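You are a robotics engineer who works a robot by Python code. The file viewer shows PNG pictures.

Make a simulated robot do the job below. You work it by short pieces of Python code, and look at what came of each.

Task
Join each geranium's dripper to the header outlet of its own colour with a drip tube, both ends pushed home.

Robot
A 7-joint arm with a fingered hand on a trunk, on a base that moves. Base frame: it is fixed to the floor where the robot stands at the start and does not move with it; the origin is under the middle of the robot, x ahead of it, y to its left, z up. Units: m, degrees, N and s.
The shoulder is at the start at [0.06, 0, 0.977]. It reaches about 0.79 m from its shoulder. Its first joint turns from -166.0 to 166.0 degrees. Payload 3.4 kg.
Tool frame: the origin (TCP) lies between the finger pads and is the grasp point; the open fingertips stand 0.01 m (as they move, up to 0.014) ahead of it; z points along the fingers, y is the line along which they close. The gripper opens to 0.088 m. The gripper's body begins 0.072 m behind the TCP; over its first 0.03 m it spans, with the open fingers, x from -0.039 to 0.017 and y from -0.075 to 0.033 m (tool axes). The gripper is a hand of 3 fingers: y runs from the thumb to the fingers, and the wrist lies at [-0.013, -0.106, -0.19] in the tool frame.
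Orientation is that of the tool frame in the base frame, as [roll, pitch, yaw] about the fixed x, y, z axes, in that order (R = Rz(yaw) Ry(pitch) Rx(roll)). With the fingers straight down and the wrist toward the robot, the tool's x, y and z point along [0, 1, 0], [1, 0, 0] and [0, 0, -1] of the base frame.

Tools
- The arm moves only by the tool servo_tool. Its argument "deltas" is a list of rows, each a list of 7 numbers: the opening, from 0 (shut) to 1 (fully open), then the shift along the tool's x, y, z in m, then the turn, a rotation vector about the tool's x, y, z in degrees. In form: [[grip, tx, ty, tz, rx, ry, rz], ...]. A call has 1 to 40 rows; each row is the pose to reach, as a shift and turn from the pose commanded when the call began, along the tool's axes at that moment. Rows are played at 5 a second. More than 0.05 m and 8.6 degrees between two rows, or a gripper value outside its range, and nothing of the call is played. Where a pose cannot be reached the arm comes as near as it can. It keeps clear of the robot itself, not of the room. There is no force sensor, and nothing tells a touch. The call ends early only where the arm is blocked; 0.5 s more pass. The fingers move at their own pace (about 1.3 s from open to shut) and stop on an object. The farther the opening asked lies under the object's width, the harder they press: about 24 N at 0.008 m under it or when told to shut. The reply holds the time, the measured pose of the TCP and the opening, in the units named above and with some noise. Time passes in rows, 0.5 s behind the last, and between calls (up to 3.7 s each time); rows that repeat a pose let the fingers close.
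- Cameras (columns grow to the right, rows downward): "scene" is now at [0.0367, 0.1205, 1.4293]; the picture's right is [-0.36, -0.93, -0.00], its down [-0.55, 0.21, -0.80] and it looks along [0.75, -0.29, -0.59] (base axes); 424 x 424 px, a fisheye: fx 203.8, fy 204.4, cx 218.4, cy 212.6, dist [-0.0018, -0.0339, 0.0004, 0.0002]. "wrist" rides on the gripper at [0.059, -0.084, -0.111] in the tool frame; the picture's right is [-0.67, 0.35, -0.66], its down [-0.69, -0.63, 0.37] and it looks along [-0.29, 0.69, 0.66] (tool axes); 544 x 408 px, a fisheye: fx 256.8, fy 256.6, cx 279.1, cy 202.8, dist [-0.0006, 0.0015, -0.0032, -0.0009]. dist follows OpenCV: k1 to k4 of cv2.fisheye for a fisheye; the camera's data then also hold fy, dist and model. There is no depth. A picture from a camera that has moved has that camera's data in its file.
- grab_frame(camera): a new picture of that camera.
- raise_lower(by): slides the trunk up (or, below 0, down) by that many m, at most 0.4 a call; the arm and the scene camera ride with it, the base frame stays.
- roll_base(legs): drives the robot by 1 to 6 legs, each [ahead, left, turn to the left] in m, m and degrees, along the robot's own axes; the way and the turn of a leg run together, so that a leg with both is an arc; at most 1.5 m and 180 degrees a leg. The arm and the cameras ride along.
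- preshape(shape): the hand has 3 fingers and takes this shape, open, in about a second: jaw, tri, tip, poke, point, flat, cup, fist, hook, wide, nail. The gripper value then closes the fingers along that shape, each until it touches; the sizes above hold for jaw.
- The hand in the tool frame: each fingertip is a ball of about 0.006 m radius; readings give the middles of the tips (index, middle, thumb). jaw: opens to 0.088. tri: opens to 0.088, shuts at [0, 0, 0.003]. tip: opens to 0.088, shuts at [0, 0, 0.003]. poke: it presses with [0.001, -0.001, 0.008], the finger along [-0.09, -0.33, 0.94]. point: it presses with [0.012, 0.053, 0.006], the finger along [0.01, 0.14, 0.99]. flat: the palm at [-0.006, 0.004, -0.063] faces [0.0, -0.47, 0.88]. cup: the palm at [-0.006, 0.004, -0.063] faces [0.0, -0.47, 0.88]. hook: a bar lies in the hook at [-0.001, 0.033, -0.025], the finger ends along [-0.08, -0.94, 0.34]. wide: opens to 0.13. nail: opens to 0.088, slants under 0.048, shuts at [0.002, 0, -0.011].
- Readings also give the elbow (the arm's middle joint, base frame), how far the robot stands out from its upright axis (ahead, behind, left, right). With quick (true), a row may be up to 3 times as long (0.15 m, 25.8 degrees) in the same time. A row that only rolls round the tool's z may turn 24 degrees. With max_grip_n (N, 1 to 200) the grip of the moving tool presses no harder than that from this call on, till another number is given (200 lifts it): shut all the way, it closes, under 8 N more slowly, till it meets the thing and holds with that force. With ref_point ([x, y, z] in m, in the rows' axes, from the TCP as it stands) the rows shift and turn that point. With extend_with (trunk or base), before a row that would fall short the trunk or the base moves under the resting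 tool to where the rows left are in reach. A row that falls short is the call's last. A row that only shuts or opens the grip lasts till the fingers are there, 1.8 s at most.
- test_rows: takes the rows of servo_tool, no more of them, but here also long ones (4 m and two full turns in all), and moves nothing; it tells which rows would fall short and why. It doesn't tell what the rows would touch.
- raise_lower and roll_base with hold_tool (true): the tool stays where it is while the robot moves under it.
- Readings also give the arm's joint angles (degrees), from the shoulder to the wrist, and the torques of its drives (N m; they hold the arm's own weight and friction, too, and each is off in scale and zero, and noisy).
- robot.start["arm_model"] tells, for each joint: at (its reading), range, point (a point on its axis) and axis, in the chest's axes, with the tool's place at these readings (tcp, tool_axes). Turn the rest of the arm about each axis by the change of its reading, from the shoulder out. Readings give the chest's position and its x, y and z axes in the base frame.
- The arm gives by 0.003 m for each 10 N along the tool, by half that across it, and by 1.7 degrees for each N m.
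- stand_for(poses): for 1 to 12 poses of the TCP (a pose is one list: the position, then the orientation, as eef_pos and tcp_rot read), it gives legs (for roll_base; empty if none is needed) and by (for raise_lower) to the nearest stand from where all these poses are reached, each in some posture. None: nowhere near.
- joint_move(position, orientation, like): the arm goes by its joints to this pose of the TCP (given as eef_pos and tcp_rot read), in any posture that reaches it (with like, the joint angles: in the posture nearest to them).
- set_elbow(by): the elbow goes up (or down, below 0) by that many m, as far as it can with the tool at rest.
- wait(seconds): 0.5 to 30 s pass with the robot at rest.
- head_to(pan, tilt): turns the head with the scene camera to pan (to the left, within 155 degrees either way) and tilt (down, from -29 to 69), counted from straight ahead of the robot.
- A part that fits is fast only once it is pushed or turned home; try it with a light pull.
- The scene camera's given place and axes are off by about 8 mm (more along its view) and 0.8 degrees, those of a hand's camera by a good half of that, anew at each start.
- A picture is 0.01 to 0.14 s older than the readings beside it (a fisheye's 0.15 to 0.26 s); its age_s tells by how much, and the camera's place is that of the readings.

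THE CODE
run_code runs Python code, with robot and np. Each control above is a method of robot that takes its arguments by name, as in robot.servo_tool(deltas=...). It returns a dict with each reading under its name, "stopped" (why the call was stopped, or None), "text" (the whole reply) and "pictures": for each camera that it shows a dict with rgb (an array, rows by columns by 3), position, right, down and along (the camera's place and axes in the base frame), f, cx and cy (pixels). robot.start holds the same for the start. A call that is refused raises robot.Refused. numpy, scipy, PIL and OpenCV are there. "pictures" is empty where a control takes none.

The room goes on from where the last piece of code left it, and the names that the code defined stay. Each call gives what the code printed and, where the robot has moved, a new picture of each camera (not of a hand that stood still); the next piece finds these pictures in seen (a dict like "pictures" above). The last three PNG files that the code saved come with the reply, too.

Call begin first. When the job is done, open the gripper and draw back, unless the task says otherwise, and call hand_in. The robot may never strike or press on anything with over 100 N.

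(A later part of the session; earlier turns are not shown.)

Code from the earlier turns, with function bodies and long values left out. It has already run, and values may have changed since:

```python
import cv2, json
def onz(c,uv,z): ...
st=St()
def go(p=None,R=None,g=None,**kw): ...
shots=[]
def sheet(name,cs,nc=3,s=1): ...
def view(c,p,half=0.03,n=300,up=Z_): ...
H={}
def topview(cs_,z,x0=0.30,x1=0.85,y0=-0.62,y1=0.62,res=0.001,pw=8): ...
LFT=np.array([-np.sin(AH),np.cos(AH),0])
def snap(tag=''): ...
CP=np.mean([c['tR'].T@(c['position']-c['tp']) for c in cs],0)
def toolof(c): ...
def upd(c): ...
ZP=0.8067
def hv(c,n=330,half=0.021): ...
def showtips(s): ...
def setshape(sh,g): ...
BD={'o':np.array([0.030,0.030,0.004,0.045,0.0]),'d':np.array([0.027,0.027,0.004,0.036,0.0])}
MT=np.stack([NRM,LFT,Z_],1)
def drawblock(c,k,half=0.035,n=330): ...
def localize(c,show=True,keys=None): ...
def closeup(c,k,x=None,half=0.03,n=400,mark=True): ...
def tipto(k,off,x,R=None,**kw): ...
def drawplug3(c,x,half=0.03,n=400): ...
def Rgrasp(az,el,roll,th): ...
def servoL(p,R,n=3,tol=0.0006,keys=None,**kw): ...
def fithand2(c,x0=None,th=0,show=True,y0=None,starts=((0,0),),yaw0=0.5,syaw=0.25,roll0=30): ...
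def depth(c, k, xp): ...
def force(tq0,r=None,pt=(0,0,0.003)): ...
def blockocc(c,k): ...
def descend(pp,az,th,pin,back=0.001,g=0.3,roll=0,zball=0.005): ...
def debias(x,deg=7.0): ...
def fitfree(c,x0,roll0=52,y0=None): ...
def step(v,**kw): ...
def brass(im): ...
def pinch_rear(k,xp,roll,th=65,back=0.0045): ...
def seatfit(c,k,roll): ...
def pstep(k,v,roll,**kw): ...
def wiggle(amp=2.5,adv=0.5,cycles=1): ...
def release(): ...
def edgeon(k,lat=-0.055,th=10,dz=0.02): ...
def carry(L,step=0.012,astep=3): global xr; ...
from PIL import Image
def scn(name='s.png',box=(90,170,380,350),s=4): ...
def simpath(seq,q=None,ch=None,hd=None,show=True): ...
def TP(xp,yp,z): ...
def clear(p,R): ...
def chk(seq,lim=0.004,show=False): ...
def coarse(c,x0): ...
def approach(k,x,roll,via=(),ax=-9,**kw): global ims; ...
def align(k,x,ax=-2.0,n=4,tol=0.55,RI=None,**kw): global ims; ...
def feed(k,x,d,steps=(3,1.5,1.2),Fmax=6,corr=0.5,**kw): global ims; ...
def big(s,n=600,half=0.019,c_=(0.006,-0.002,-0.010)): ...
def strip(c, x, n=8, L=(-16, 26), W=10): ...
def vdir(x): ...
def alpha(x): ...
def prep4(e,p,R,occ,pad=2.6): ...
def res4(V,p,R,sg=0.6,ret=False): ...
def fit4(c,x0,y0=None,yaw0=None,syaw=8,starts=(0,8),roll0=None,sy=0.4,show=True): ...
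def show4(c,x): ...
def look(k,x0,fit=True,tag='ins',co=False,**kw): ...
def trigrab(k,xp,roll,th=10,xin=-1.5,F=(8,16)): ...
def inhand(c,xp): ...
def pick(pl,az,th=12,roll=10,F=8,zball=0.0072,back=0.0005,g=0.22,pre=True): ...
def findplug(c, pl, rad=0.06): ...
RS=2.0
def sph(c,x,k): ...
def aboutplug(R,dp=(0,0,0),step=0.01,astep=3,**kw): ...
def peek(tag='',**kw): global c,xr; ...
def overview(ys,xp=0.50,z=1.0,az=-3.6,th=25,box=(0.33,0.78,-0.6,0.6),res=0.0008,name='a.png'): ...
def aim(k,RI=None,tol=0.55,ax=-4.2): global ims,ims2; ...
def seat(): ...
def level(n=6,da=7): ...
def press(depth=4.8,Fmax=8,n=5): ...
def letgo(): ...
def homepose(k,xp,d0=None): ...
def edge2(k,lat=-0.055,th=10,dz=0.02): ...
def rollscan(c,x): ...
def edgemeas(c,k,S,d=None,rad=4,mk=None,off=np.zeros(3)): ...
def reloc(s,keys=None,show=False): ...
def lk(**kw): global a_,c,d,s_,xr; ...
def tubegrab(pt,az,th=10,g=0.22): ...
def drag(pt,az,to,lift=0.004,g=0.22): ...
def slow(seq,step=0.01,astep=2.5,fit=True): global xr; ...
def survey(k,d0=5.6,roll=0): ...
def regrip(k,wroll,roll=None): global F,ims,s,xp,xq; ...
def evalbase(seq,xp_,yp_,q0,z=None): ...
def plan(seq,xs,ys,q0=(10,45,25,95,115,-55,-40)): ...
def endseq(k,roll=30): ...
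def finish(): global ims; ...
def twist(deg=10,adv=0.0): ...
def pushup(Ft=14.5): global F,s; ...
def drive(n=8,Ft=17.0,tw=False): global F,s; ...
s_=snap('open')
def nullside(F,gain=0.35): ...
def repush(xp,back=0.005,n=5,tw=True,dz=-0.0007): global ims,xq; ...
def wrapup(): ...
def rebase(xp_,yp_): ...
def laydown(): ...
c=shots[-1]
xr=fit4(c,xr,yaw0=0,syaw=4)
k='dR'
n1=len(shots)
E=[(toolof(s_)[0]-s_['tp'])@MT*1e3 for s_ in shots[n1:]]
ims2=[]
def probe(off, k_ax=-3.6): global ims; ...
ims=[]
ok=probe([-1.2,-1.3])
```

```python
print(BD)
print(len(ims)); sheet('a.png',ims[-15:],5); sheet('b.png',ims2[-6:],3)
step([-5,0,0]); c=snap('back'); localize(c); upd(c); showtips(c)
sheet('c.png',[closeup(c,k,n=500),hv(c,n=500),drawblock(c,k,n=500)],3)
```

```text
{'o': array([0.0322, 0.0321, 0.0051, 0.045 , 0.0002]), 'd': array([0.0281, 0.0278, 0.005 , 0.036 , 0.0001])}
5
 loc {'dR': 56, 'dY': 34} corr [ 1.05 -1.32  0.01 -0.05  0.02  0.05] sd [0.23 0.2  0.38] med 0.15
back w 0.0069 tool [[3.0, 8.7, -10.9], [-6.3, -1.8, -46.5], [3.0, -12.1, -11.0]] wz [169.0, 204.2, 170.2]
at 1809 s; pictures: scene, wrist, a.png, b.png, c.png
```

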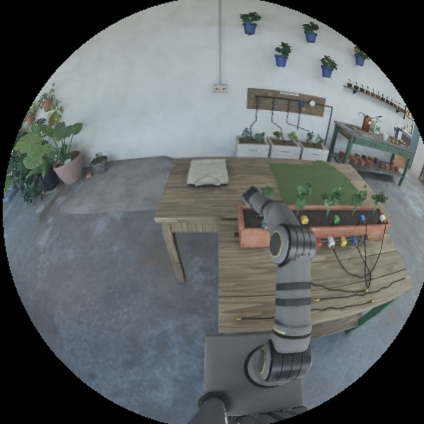

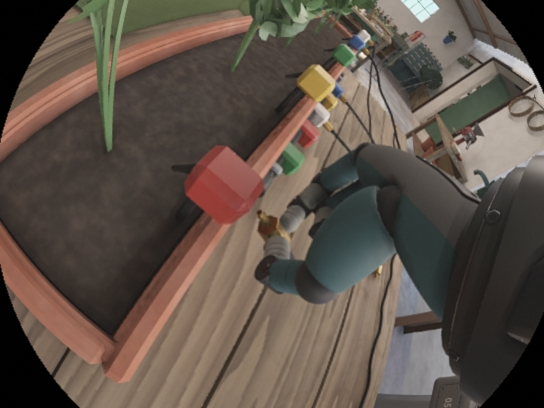

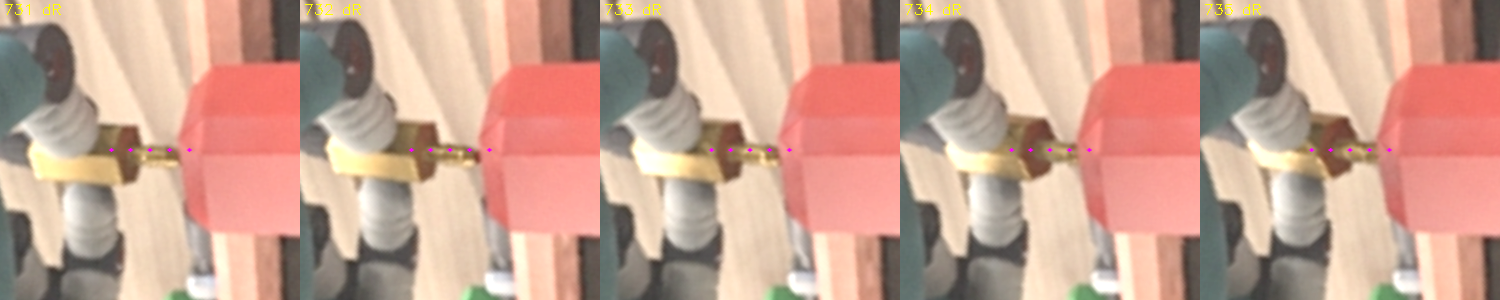

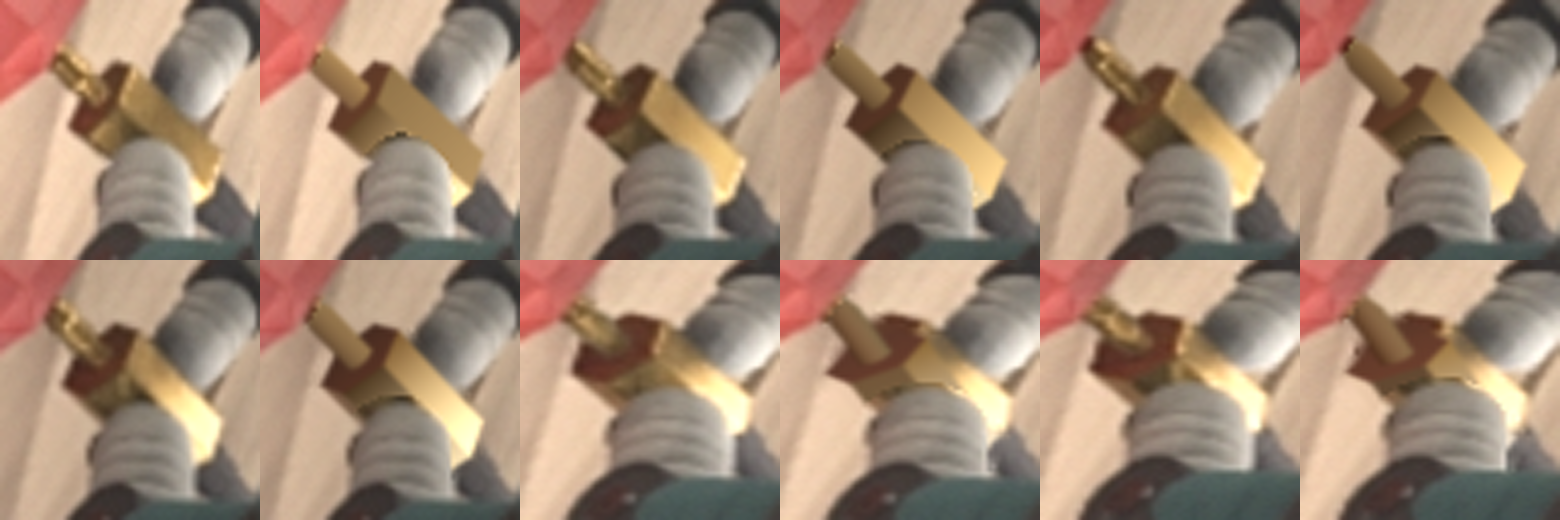

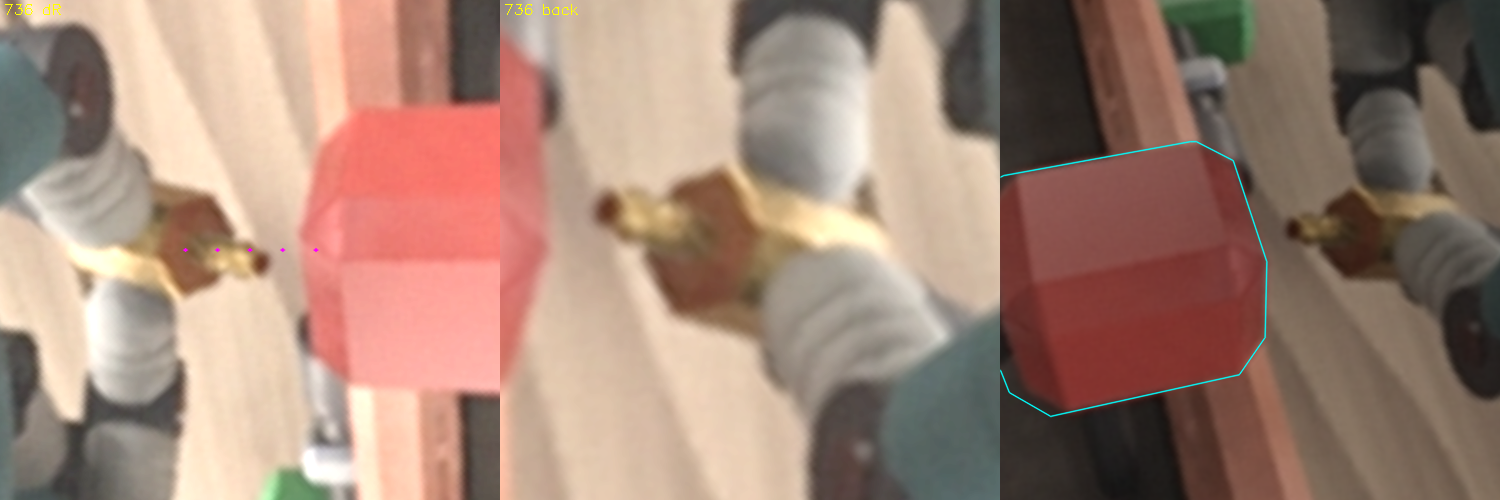

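```python
print((st.p@MT).round(4)); ims=[]
seq=[(TP(0.70,0.381,0.945),Rgrasp(-3.6,0,3,7)),(TP(0.665,0.381,0.90),Rgrasp(-3.6,0,3,9)),(TP(0.645,0.385,0.85),Rgrasp(-3.6,0,5,12)),(TP(0.64,0.39,0.815),Rgrasp(-3.6,0,8,12))]
chk(seq,0.0,True)
for p,R in seq:
    go(p,R,step=0.012,astep=2.5,quiet=True); c=snap('carry'); showtips(c); ims.append(hv(c))
    if c['tips'][0,1]-c['tips'][2,1]<0.0135: print('empty'); break
sheet('a.png',ims,4); scn(box=(190,180,420,350))
```

```text
[0.7397 0.3804 0.9586]
clearance 25.3 cam/fdR
carry w 0.0057 tool [[3.0, 8.7, -10.9], [-6.3, -1.8, -46.5], [2.3, -11.2, -12.5]] wz [156.0, 190.7, 158.5]
carry w 0.0002 tool [[7.5, 0.9, -10.3], [-7.4, -2.8, -46.7], [1.6, -5.0, -11.3]] wz [113.2, 147.0, 113.6]
empty
at 1813 s; pictures: scene, wrist, a.png, s.png
```

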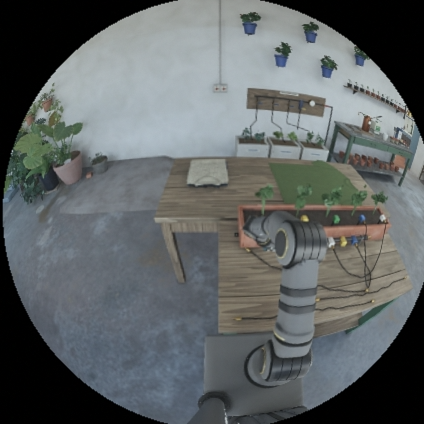

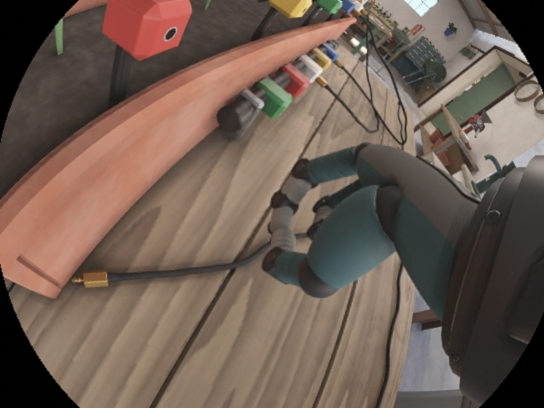

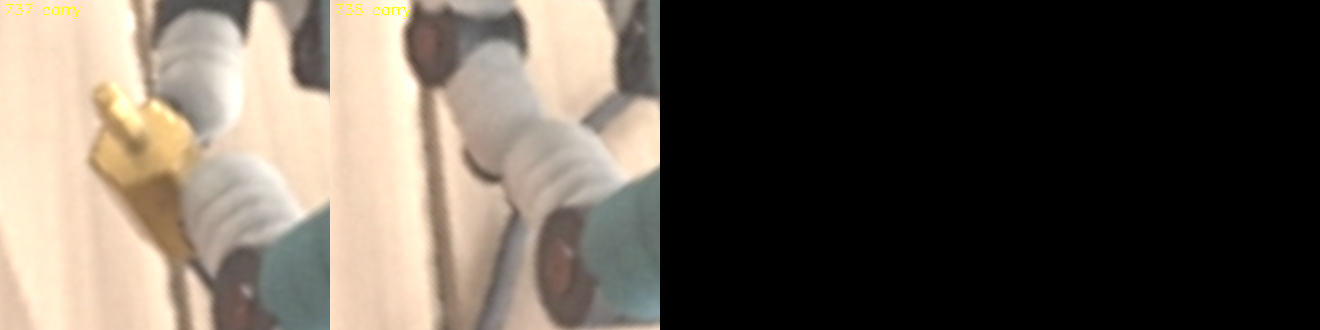

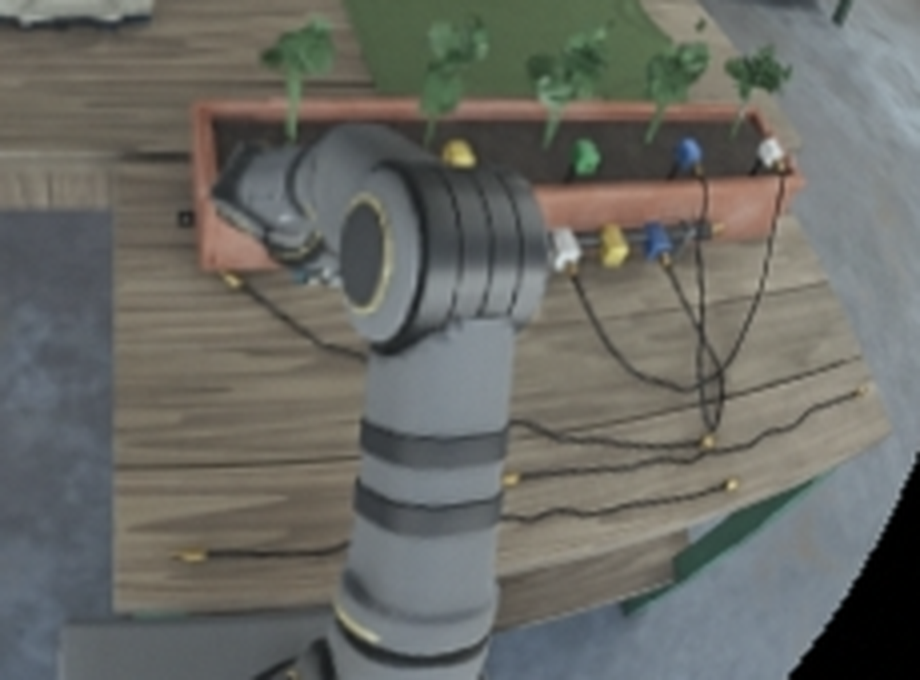

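```python
c=snap('look'); localize(c); upd(c)
im,topx_,_=view(c,H['dR'],0.022,600)
for r_ in (0.002,0.003,0.004):
    t=np.linspace(0,2*np.pi,40); P_=H['dR']+r_*(np.outer(np.cos(t),LFT)+np.outer(np.sin(t),[0,0,1]))
    cv2.polylines(im,[(topx_(P_)*16).astype(np.int32)],True,(0,255,255),1,cv2.LINE_AA,4)
Image.fromarray(np.hstack([im,view(c,H['dR'],0.022,600)[0]])).save('a.png')
print(onz(c,(95,280),ZP)@MT if True else '')
```

```text
 loc {'oG': 21, 'dR': 54, 'dY': 18} corr [ 1.17  0.99  0.44 -0.14 -0.01  0.03] sd [0.32 0.36 0.36] med 0.1
[0.748  0.4538 0.8067]
at 1813 s; pictures: scene, wrist, a.png
```

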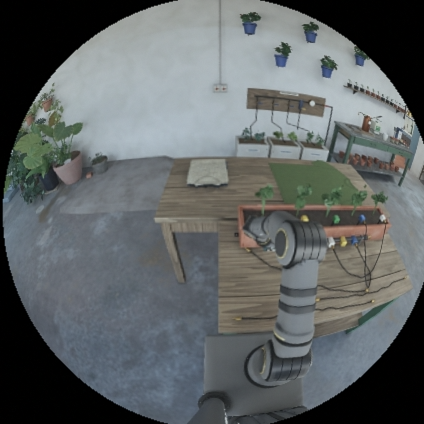

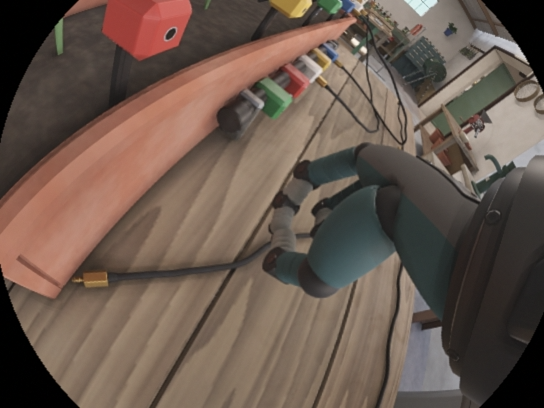

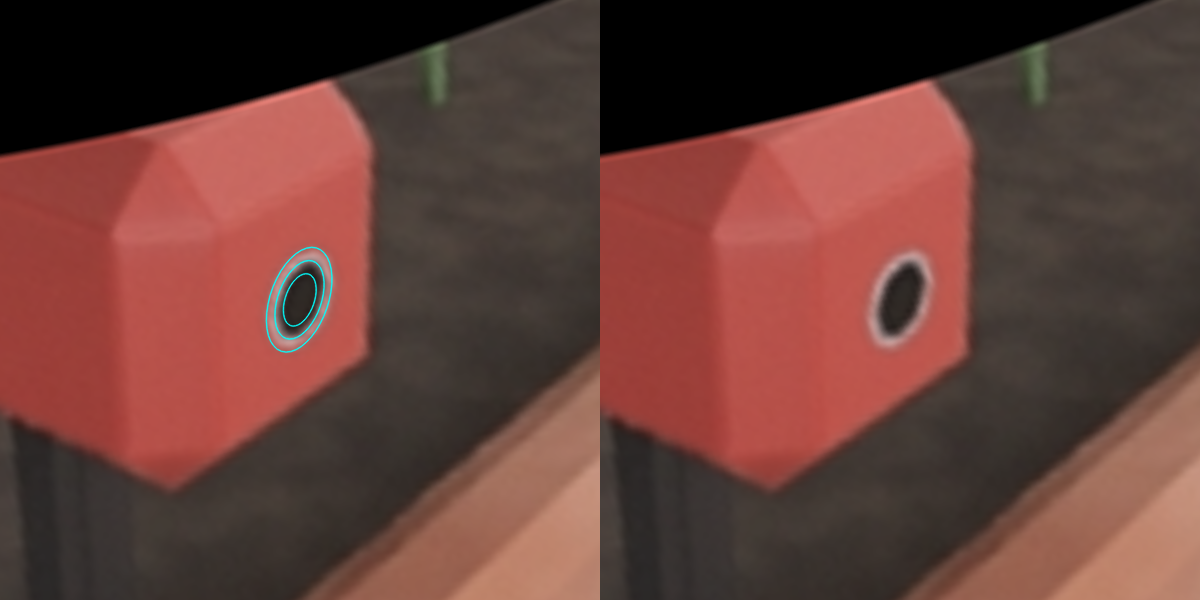

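```python
print('RS',RS,'CP',CP)
Rg=Rgrasp(-3.6,0,3,5); n1=len(shots)
seq=[(TP(x_,0.381+dy,0.958+dz),Rg) for x_,dy,dz in ((0.66,0,0),(0.68,0,0),(0.70,0,0),(0.72,0,0),(0.738,0,0),(0.738,-0.03,0),(0.738,-0.06,0),(0.738,0.03,0),(0.738,0,0.02),(0.738,0,0))]
chk(seq,0.0,True)
for p,R in seq:
    go(p,R,quiet=True); out=[]
    for j in range(3):
        r=robot.wait(seconds=0.5); st.last=r; c=snap('cal'); y=localize(c,j==0); out.append(np.r_[y[:3]@MT,y[3:],(toolof(c)[0]-st.p)@MT*1e3])
    print((p@MT).round(3),np.mean(out,0).round(2),'sd',np.std(out,0)[[0,1,2,6,7,8]].round(2))
```

```text
RS 2.0 CP [ 0.0566 -0.0892 -0.1097]
clearance 4.8 cam/fdR
 loc {'dR': 59, 'dY': 32} corr [ 0.65 -1.36 -0.89 -0.09 -0.    0.05] sd [0.26 0.24 0.41] med 0.11
[0.66  0.381 0.958] [ 0.76 -1.33 -0.91 -0.09 -0.    0.05  0.95 -3.31  1.02] sd [0.01 0.01 0.01 0.01 0.01 0.01]
 loc {'dR': 64, 'dY': 32} corr [ 0.92 -1.42 -1.19 -0.06  0.02  0.05] sd [0.22 0.21 0.38] med 0.11
[0.68  0.381 0.958] [ 1.   -1.36 -1.2  -0.06  0.02  0.05 -0.02 -3.12  0.79] sd [0.   0.   0.01 0.   0.01 0.01]
 loc {'dR': 67, 'dY': 34} corr [ 0.31 -0.1  -0.73 -0.06  0.03  0.06] sd [0.21 0.2  0.37] med 0.12
[0.7   0.381 0.958] [ 0.32 -0.08 -0.72 -0.06  0.03  0.06 -0.08 -2.81  0.53] sd [0.01 0.   0.01 0.01 0.01 0.01]
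 loc {'dR': 68, 'dY': 32} corr [ 1.42 -0.88 -0.83 -0.07  0.01  0.04] sd [0.19 0.2  0.36] med 0.12
[0.72  0.381 0.958] [ 1.46 -0.78 -0.83 -0.07  0.01  0.04  0.15 -2.66  0.74] sd [0.01 0.01 0.01 0.01 0.01 0.01]
 loc {'dR': 59, 'dY': 34} corr [ 1.34  0.1  -0.83 -0.05 -0.    0.04] sd [0.21 0.19 0.37] med 0.13
[0.738 0.381 0.958] [ 1.33  0.18 -0.8  -0.06 -0.    0.03 -0.08 -3.36  0.48] sd [0.01 0.01 0.03 0.01 0.02 0.02]
 loc {'dR': 72, 'dY': 35} corr [ 0.43 -0.09 -0.63 -0.09  0.    0.05] sd [0.18 0.13 0.31] med 0.14
[0.738 0.351 0.958] [ 0.42 -0.05 -0.68 -0.09  0.    0.05  0.1  -2.34  1.17] sd [0.01 0.01 0.04 0.01 0.01 0.02]
 loc {'oG': 1, 'dR': 86, 'dY': 38} corr [ 0.7  -1.17 -0.33 -0.08  0.02  0.06] sd [0.16 0.11 0.23] med 0.14
[0.738 0.321 0.958] [ 0.77 -1.12 -0.33 -0.08  0.02  0.07 -0.59 -2.15  1.45] sd [0.01 0.02 0.03 0.01 0.01 0.03]
 loc {'dR': 62, 'dY': 29} corr [ 0.82 -1.1  -1.35 -0.05  0.01  0.04] sd [0.24 0.33 0.43] med 0.11
[0.738 0.411 0.958] [ 0.89 -1.   -1.37 -0.05  0.01  0.04  1.54 -3.28  0.45] sd [0.01 0.04 0.03 0.07 0.28 0.2 ]
 loc {'dR': 52, 'dY': 31} corr [ 0.81  0.14 -0.8  -0.04  0.02  0.05] sd [0.25 0.2  0.43] med 0.13
[0.738 0.381 0.978] [ 0.81  0.2  -0.83 -0.04  0.02  0.04  1.62 -3.3   2.03] sd [0.01 0.01 0.02 0.02 0.   0.02]
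 loc {'dR': 56, 'dY': 34} corr [-0.54 -0.05 -1.42 -0.07  0.02  0.05] sd [0.22 0.2  0.39] med 0.17
[0.738 0.381 0.958] [-0.54 -0.1  -1.44 -0.07  0.02  0.05  0.74 -3.43  2.38] sd [0.   0.02 0.03 0.   0.02 0.02]
at 1851 s; pictures: scene, wrist
```

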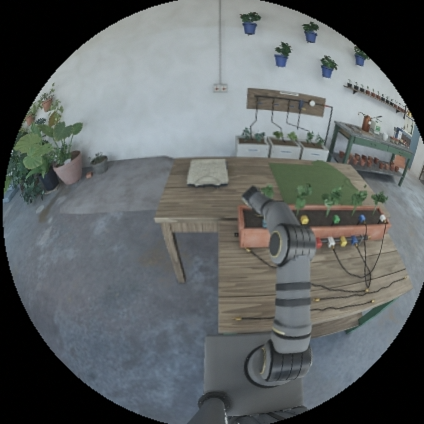

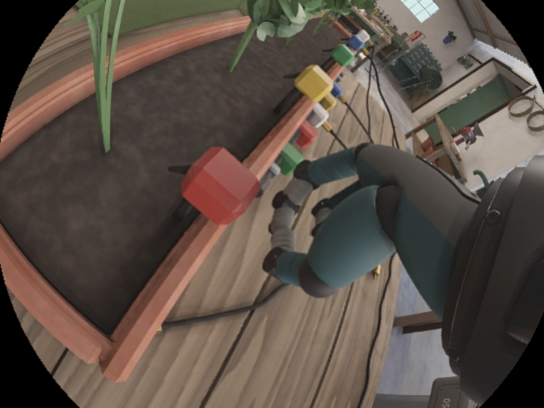

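```python
cA=shots[n1-1]
seq=[(TP(0.66,0.38,0.96),Rgrasp(-3.6,0,0,10)),(TP(0.58,0.34,0.95),Rgrasp(-3.6,0,0,20))]; chk(seq,0.0,True)
for p,R in seq: go(p,R,quiet=True)
cB=snap('look')
go(TP(0.52,0.15,0.97),Rgrasp(-3.6,0,0,20),quiet=True); cC=snap('look')
ims=[topview([c_],ZP-0.003,0.34,0.82,-0.2,0.56,0.001) for c_ in (cB,cC)]
ims=[i if isinstance(i,np.ndarray) else np.array(i) for i in ims]
Image.fromarray(np.vstack(ims)).save('a.png')
```

```text
clearance 29.0 cam/fdR
at 1856 s; pictures: scene, wrist, a.png
```

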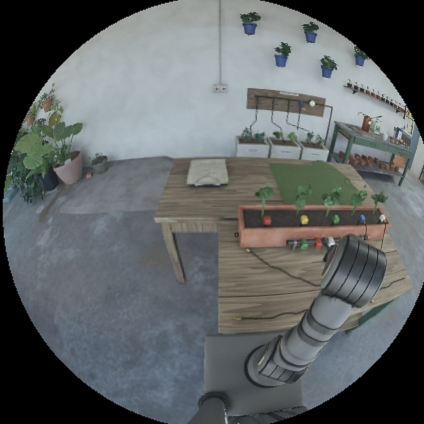

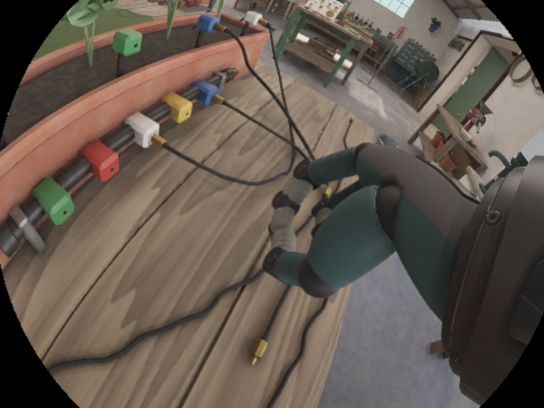

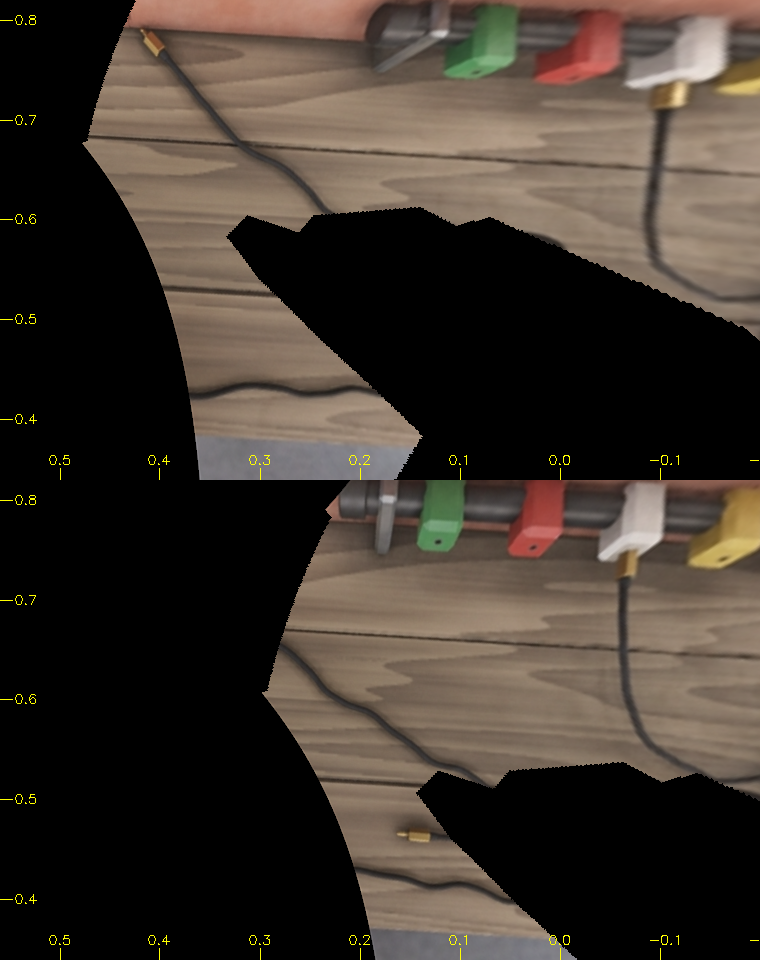

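```python
im=topview([cB],ZP-0.003,0.60,0.80,0.2,0.45,0.0004); Image.fromarray(im).save('b.png')
pt=np.array([0.69,0.332]); az=40
simpath([(np.r_[pt,0.85],Rgrasp(az,0,0,10)),(np.r_[pt,0.80],Rgrasp(az,0,0,10)),(np.array([0.55,0.325,0.806]),Rgrasp(10,0,0,10))])
print(clear(np.r_[pt,0.795],Rgrasp(az,0,0,10)))
```

```text
[0.69  0.332 0.85 ] margin 19.0 err mm 0.1 [  8.  41.   4. 111.  70. -21. -31.]
[0.69  0.332 0.8  ] margin 37.8 err mm 0.0 [ 10.  51.   6. 107.  58. -24. -20.]
[0.55  0.325 0.806] margin 15.1 err mm 0.0 [ 11.  41.  11. 132.  72. -42.   2.]
(np.float64(0.05555497526131825), 'palm/header')
at 1856 s; pictures: b.png
```

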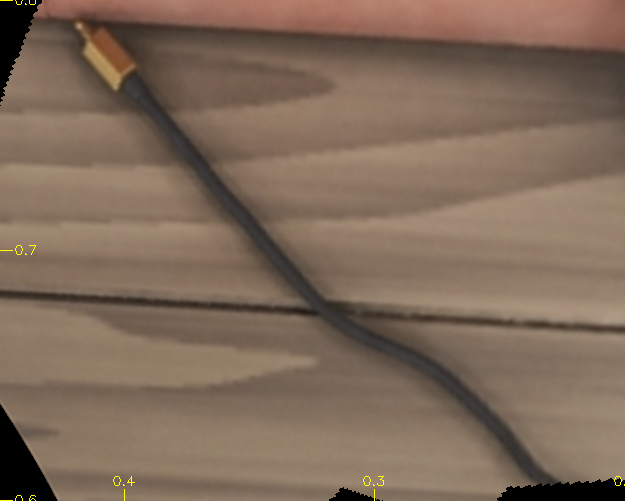

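```python
setshape('nail',0.25); st.dp=np.zeros(3); st.dR=np.eye(3)
b,s=drag(np.array([0.702,0.342]),40,[(0.66,0.325,32),(0.60,0.32,20),(0.545,0.325,8)])
c=snap('look'); sheet('a.png',[hv(b),hv(s)],2)
pl,az=findplug(c,[0.64,0.35],0.07); print(pl@MT,az)
```

```text
servo err [-1.8 -1.4  1.7] [-0.07 -0.07  0.07] read [-1.7  0.4  0.5]
  servo err [ 0.5  0.9 -1.5] [-0.01  0.4   0.21] read [ 0.7  1.3 -1. ]
down w 0.02 tool [[2.1, 16.5, -10.6], [-7.3, -2.4, -40.5], [1.9, -15.5, -12.1]] wz [5.7, 33.5, 7.1]
   lag [0.5 0.6 0.4] F [ 0.   0.3 -3.1]
grip w 0.0004 tool [[3.0, 4.9, -8.7], [-7.3, -2.4, -40.5], [2.2, -8.5, -11.0]] wz [4.6, 34.1, 6.7]
lift w 0.0006 tool [[2.4, 4.9, -11.0], [-9.1, -2.5, -44.8], [1.4, -9.3, -11.0]] wz [12.9, 44.2, 12.7]
drag w 0.0006 tool [[2.4, 4.9, -11.0], [-9.1, -2.5, -44.8], [1.4, -9.3, -11.0]] wz [18.5, 49.8, 18.2]
[([0.609, 0.374], -48, 551)]
[0.5848 0.4114 0.8067] -48.413955994637746
at 1879 s; pictures: scene, wrist, a.png
```

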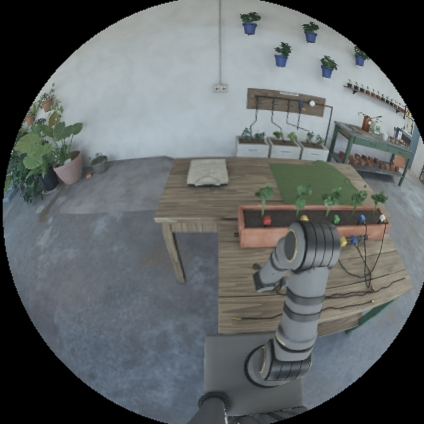

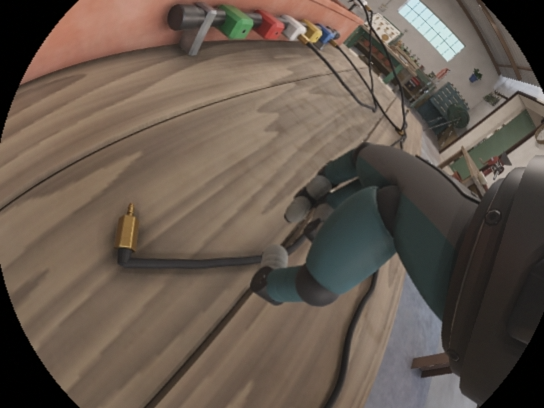

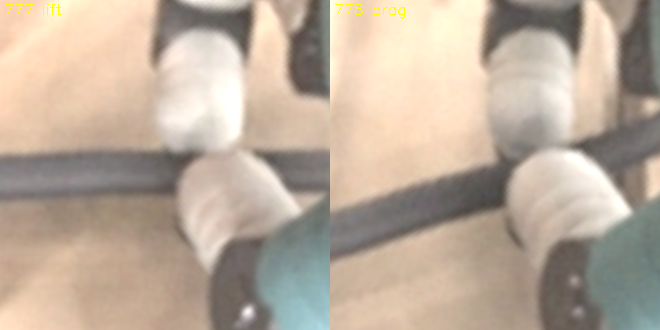

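```python
simpath([(np.r_[pl[:2],0.85],Rgrasp(az,0,0,12)),(np.r_[pl[:2],0.795],Rgrasp(az,0,10,12)),(TP(0.722,0.381,0.957),Rgrasp(-3.6,0,3,5))])
go(st.p+[0,0,0.02],quiet=True)
xr,azp=pick(pl,az,th=12,back=0.001,zball=0.0066); st.roll0=rollscan(shots[-1],xr); xr[5]=st.roll0; xr=fit4(shots[-1],xr,yaw0=0,syaw=4)
Image.fromarray(show4(shots[-1],xr)).save('b.png')
```

```text
[0.609 0.374 0.85 ] margin 15.9 err mm 0.0 [  4.  52.  18.  92. 135. -73.  -3.]
[0.609 0.374 0.795] margin 30.0 err mm 0.0 [  7.  55.  17.  97. 132. -57.   2.]
[0.744 0.335 0.957] margin 33.4 err mm 0.0 [ 11.  50.  24.  71. 124. -71. -60.]
plug [610.  372.4 806.7 -50.4]
  servo err [-1.6  1.7 -1. ] [ 0.28 -0.22 -0.08] read [-1.1  2.3 -0.6]
  servo err [ 0.6 -0.2  1. ] [-0.28 -0.22 -0.09] read [1.2 0.5 0.8]
down w 0.0192 tool [[1.3, 14.8, -10.4], [-6.9, -2.8, -39.8], [1.9, -16.0, -11.1]] wz [4.5, 34.2, 10.5]
   lag [-0.7 -1.9  1.6] F [ 0.2  1.6 -6.2]
grip w 0.0086 tool [[2.8, 8.7, -10.6], [-7.8, -1.5, -48.9], [1.8, -12.4, -11.4]] wz [5.5, 42.1, 9.7]
lift w 0.0076 tool [[2.7, 9.2, -11.0], [-7.1, -2.7, -46.4], [1.8, -12.4, -11.4]] wz [8.3, 42.5, 12.2]
lift w 0.0076 tool [[2.7, 9.2, -11.0], [-7.1, -2.7, -46.4], [1.8, -12.4, -11.4]] wz [28.8, 63.1, 32.8]
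  787 lift c [-0.2 -1.5 -8.4] pitch,yaw,roll [11.2 -0.2 45.1] alpha 14.4 cost 107.7
rollscan [ 96.8 104.3 113.  113.9 108.5 104.5]
  787 lift c [-0.4 -1.6 -8. ] pitch,yaw,roll [10.8  0.2 62.1] alpha 14.6 cost 97.3
at 1894 s; pictures: scene, wrist, a.png, b.png
```

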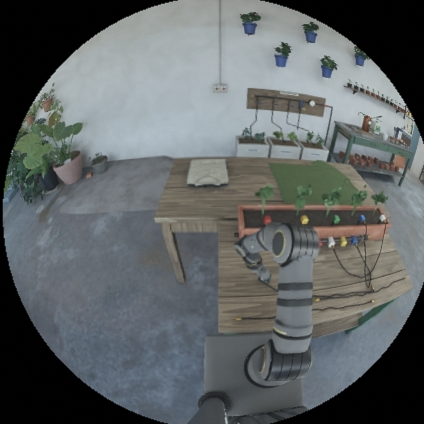

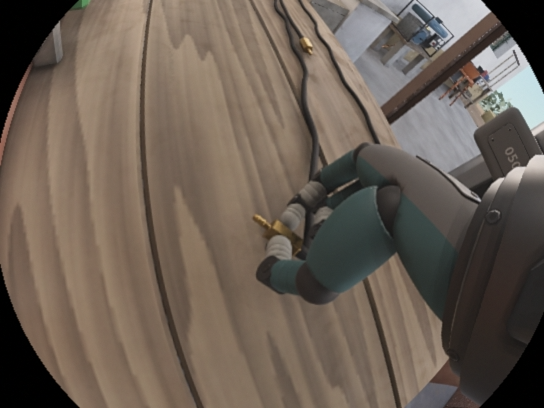

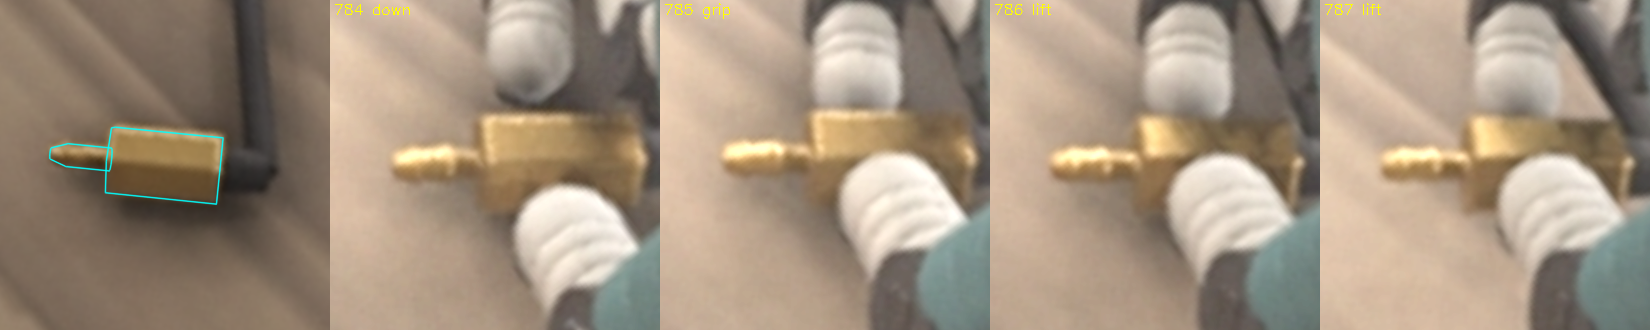

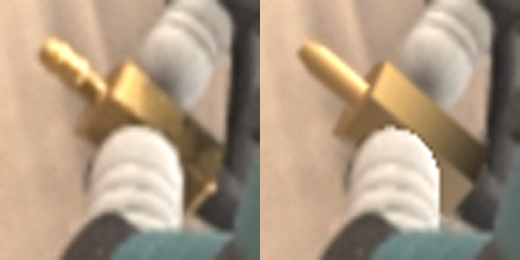

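```python
ims=[]; k='dR'; st.yaw0=0; st.tq0=None; print(st.p@MT)
slow([(TP(0.61,0.41,0.822),Rgrasp(-25,0,8,11)),(TP(0.64,0.405,0.83),Rgrasp(-3.6,0,6,10)),(TP(0.67,0.395,0.885),Rgrasp(-3.6,0,4,8)),(TP(0.70,0.385,0.93),Rgrasp(-3.6,0,3,6)),(TP(0.724,0.383,0.957),Rgrasp(-3.6,0,3,5))])
sheet('a.png',ims,5); Image.fromarray(show4(shots[-1],xr)).save('b.png')
```

```text
[0.5877 0.4129 0.8177]
  788 carry c [-0.4 -1.6 -8.3] pitch,yaw,roll [10.6 -0.8 60.4] alpha 15.4 cost 107.9
    w 0.0076 az,el [-21.   0.]
  789 carry c [-0.4 -1.3 -8. ] pitch,yaw,roll [10.4  0.3 60.8] alpha 14.8 cost 95.7
    w 0.0076 az,el [-0. -0.]
  790 carry c [-0.1 -1.6 -8.3] pitch,yaw,roll [ 9.  -0.8 60.2] alpha 16.5 cost 98.6
    w 0.0076 az,el [ 1. -1.]
  791 carry c [-0.4 -1.5 -8.2] pitch,yaw,roll [11.2  0.6 59. ] alpha 14.0 cost 80.5
    w 0.0076 az,el [-0. -5.]
  792 carry c [-0.3 -1.5 -8.2] pitch,yaw,roll [ 9.4 -0.5 59.2] alpha 16.1 cost 79.1
    w 0.0076 az,el [ 1. -4.]
at 1906 s; pictures: scene, wrist, a.png, b.png
```

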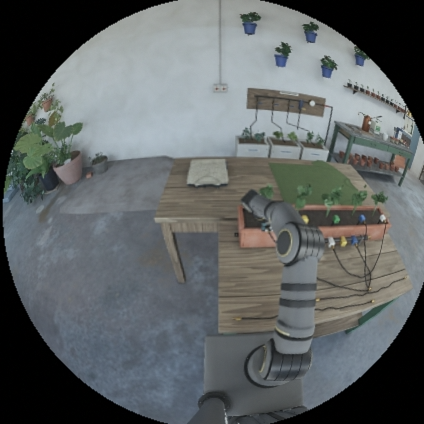

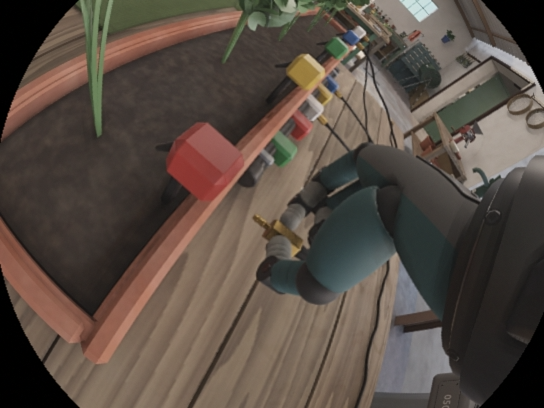

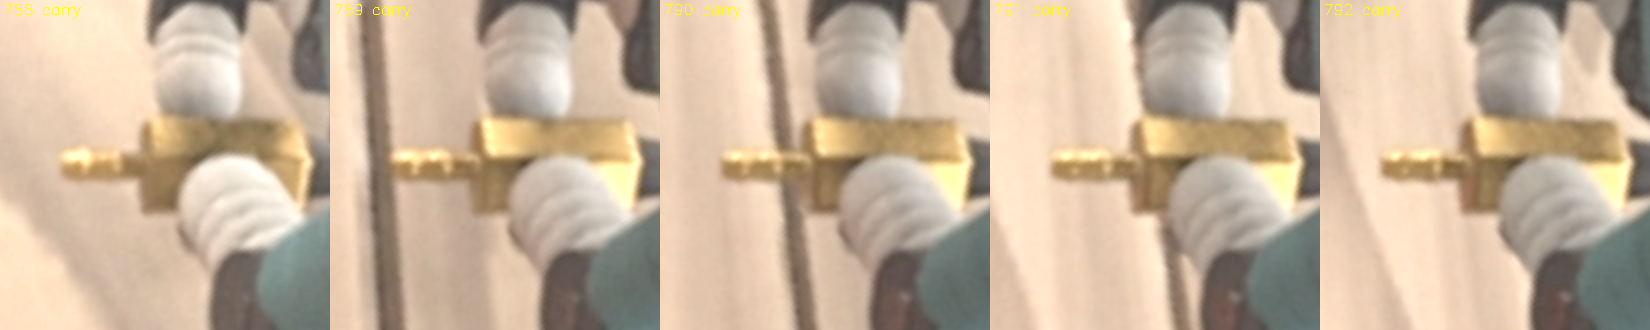

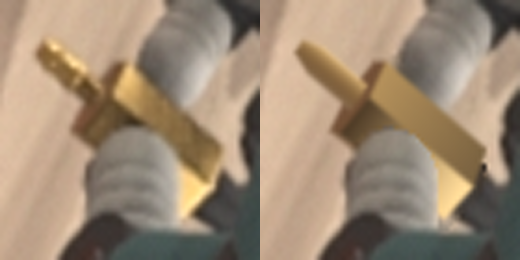

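```python
ims=[];ims2=[]; st.roll0=60
ok=aim(k,Rgrasp(-3.6,0,3,8),tol=0.45); print(ok)
sheet('a.png',ims,5); sheet('b.png',ims2[-3:],3)
```

```text
793 ins c [-0.3 -1.5 -8.2] pitch,yaw,roll [ 9.6 -0.  60. ] alpha 15.6 cost 83.0
 tip-hole (ax,left,up) [-23.6   1.1  -5.7] plug az,el [ 0.  -1.9]
   sphere [-25.6   1.1  -5.7] w 0.0076 F [-0.   0.  -0.8]
  794 ins c [-0.3 -1.5 -8.2] pitch,yaw,roll [10.   0.3 59.7] alpha 15.1 cost 88.1
 tip-hole (ax,left,up) [-6.7  0.1  1.1] plug az,el [-0.3 -2.2]
   sphere [-8.7  0.2  1.1] w 0.0076 F [-0.3  0.1  0.5]
  795 ins c [-0.4 -1.5 -8.1] pitch,yaw,roll [ 9.9 -0.2 59.2] alpha 15.5 cost 88.5
 tip-hole (ax,left,up) [-2.5 -0.8 -0.9] plug az,el [ 0.3 -2.2]
   sphere [-4.5 -0.8 -0.8] w 0.0076 F [-0.4  0.3  1. ]
  796 ins c [-0.6 -1.5 -8. ] pitch,yaw,roll [ 9.8 -0.9 59.8] alpha 16.0 cost 78.6
 tip-hole (ax,left,up) [-1.8  0.9 -1.4] plug az,el [ 0.9 -2.1]
   sphere [-3.8  0.9 -1.3] w 0.0076 F [-0.3  0.1  0.6]
  797 ins c [-0.8 -2.1 -8.2] pitch,yaw,roll [ 9.7 -2.  57.7] alpha 17.0 cost 69.9
 tip-hole (ax,left,up) [-2.6  1.5 -0.5] plug az,el [ 2.  -1.9]
   sphere [-4.6  1.5 -0.4] w 0.0075 F [-0.2  0.2  0.5]
  798 ins c [-0.9 -2.1 -8.1] pitch,yaw,roll [ 9.6 -1.7 58.2] alpha 16.9 cost 69.0
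 tip-hole (ax,left,up) [-2.5  0.5 -0.5] plug az,el [ 1.8 -1.7]
   sphere [-4.5  0.4 -0.5] w 0.0075 F [-0.1  0.1  0.1]
True
at 1914 s; pictures: scene, wrist, a.png, b.png
```

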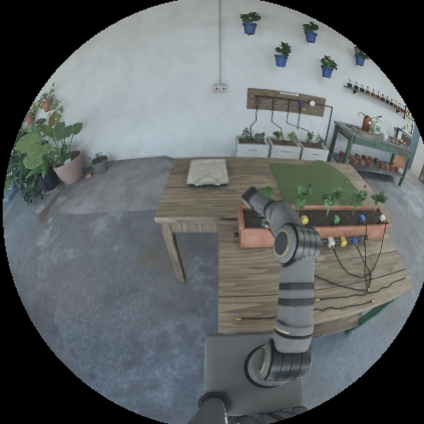

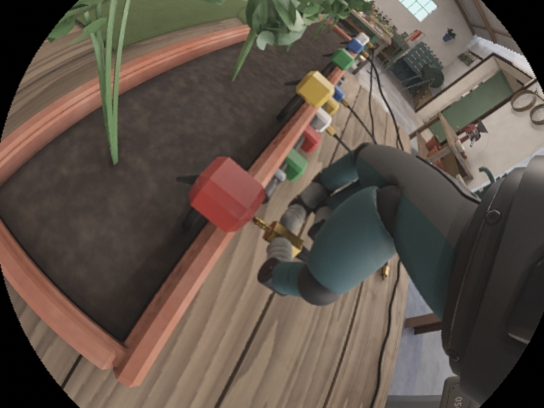

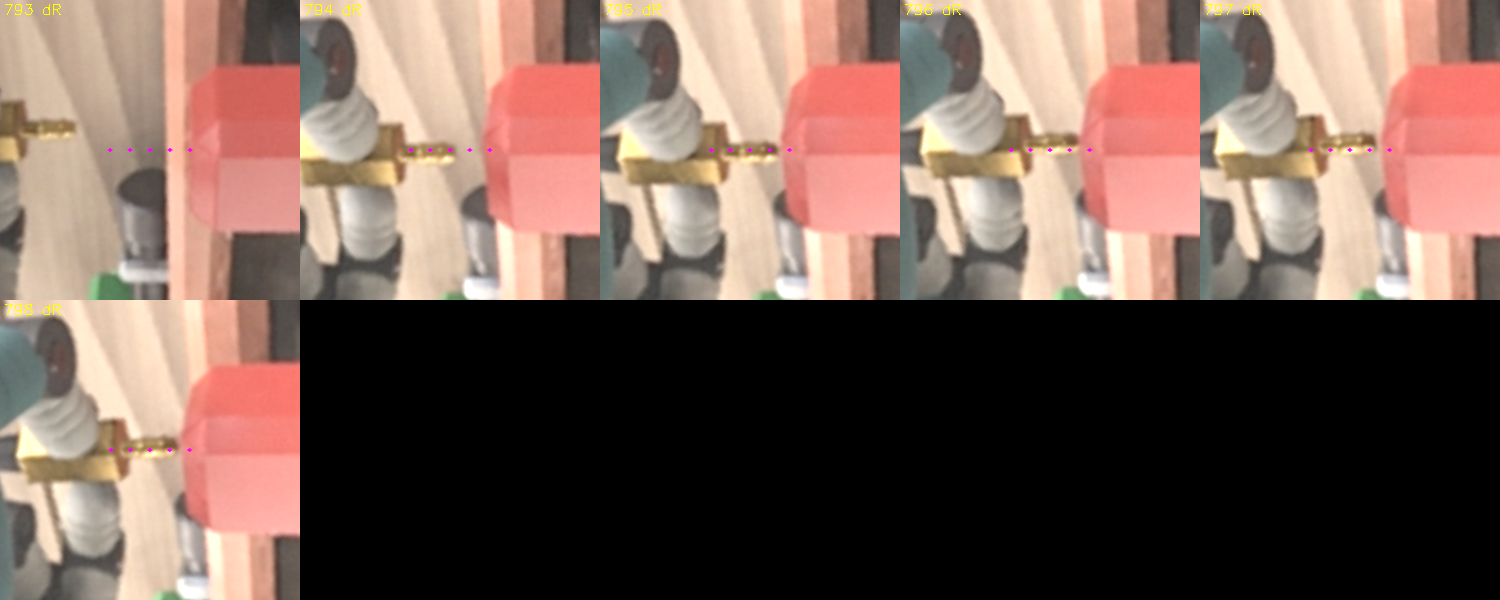

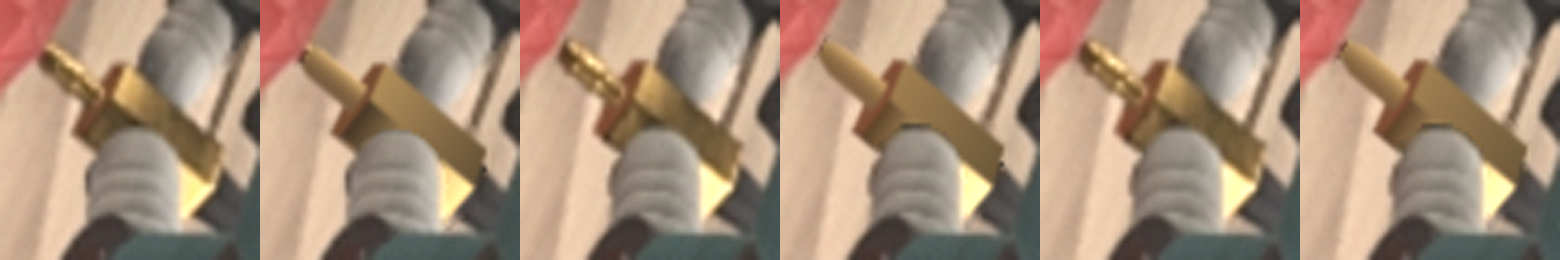

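```python
for c_ in shots[-12:]: print(c_['id'],(c_['tips'][[0,2]]*1e3).round(1).tolist(),c_['w'])
sheet('a.png',[hv(c_,n=500,half=0.018) for c_ in shots[-6:]],3)
```

```text
787 [[2.7, 9.2, -11.0], [1.8, -12.4, -11.4]] 0.0076
788 [[2.7, 9.2, -11.0], [1.8, -12.4, -11.4]] 0.0076
789 [[2.7, 9.2, -11.0], [1.8, -12.4, -11.4]] 0.0076
790 [[2.7, 9.2, -11.0], [1.8, -12.4, -11.4]] 0.0076
791 [[2.7, 9.2, -11.0], [1.8, -12.4, -11.4]] 0.0076
792 [[2.7, 9.2, -11.0], [1.8, -12.4, -11.4]] 0.0076
793 [[2.7, 9.2, -11.0], [1.8, -12.4, -11.4]] 0.0076
794 [[2.7, 9.2, -11.0], [1.8, -12.4, -11.4]] 0.0076
795 [[2.7, 9.2, -11.0], [1.8, -12.4, -11.4]] 0.0076
796 [[2.7, 9.2, -11.0], [1.2, -12.6, -12.8]] 0.0076
797 [[2.8, 7.8, -10.2], [1.2, -12.6, -12.8]] 0.0075
798 [[2.8, 7.8, -10.2], [1.2, -12.6, -12.8]] 0.0075
at 1914 s; pictures: a.png
```

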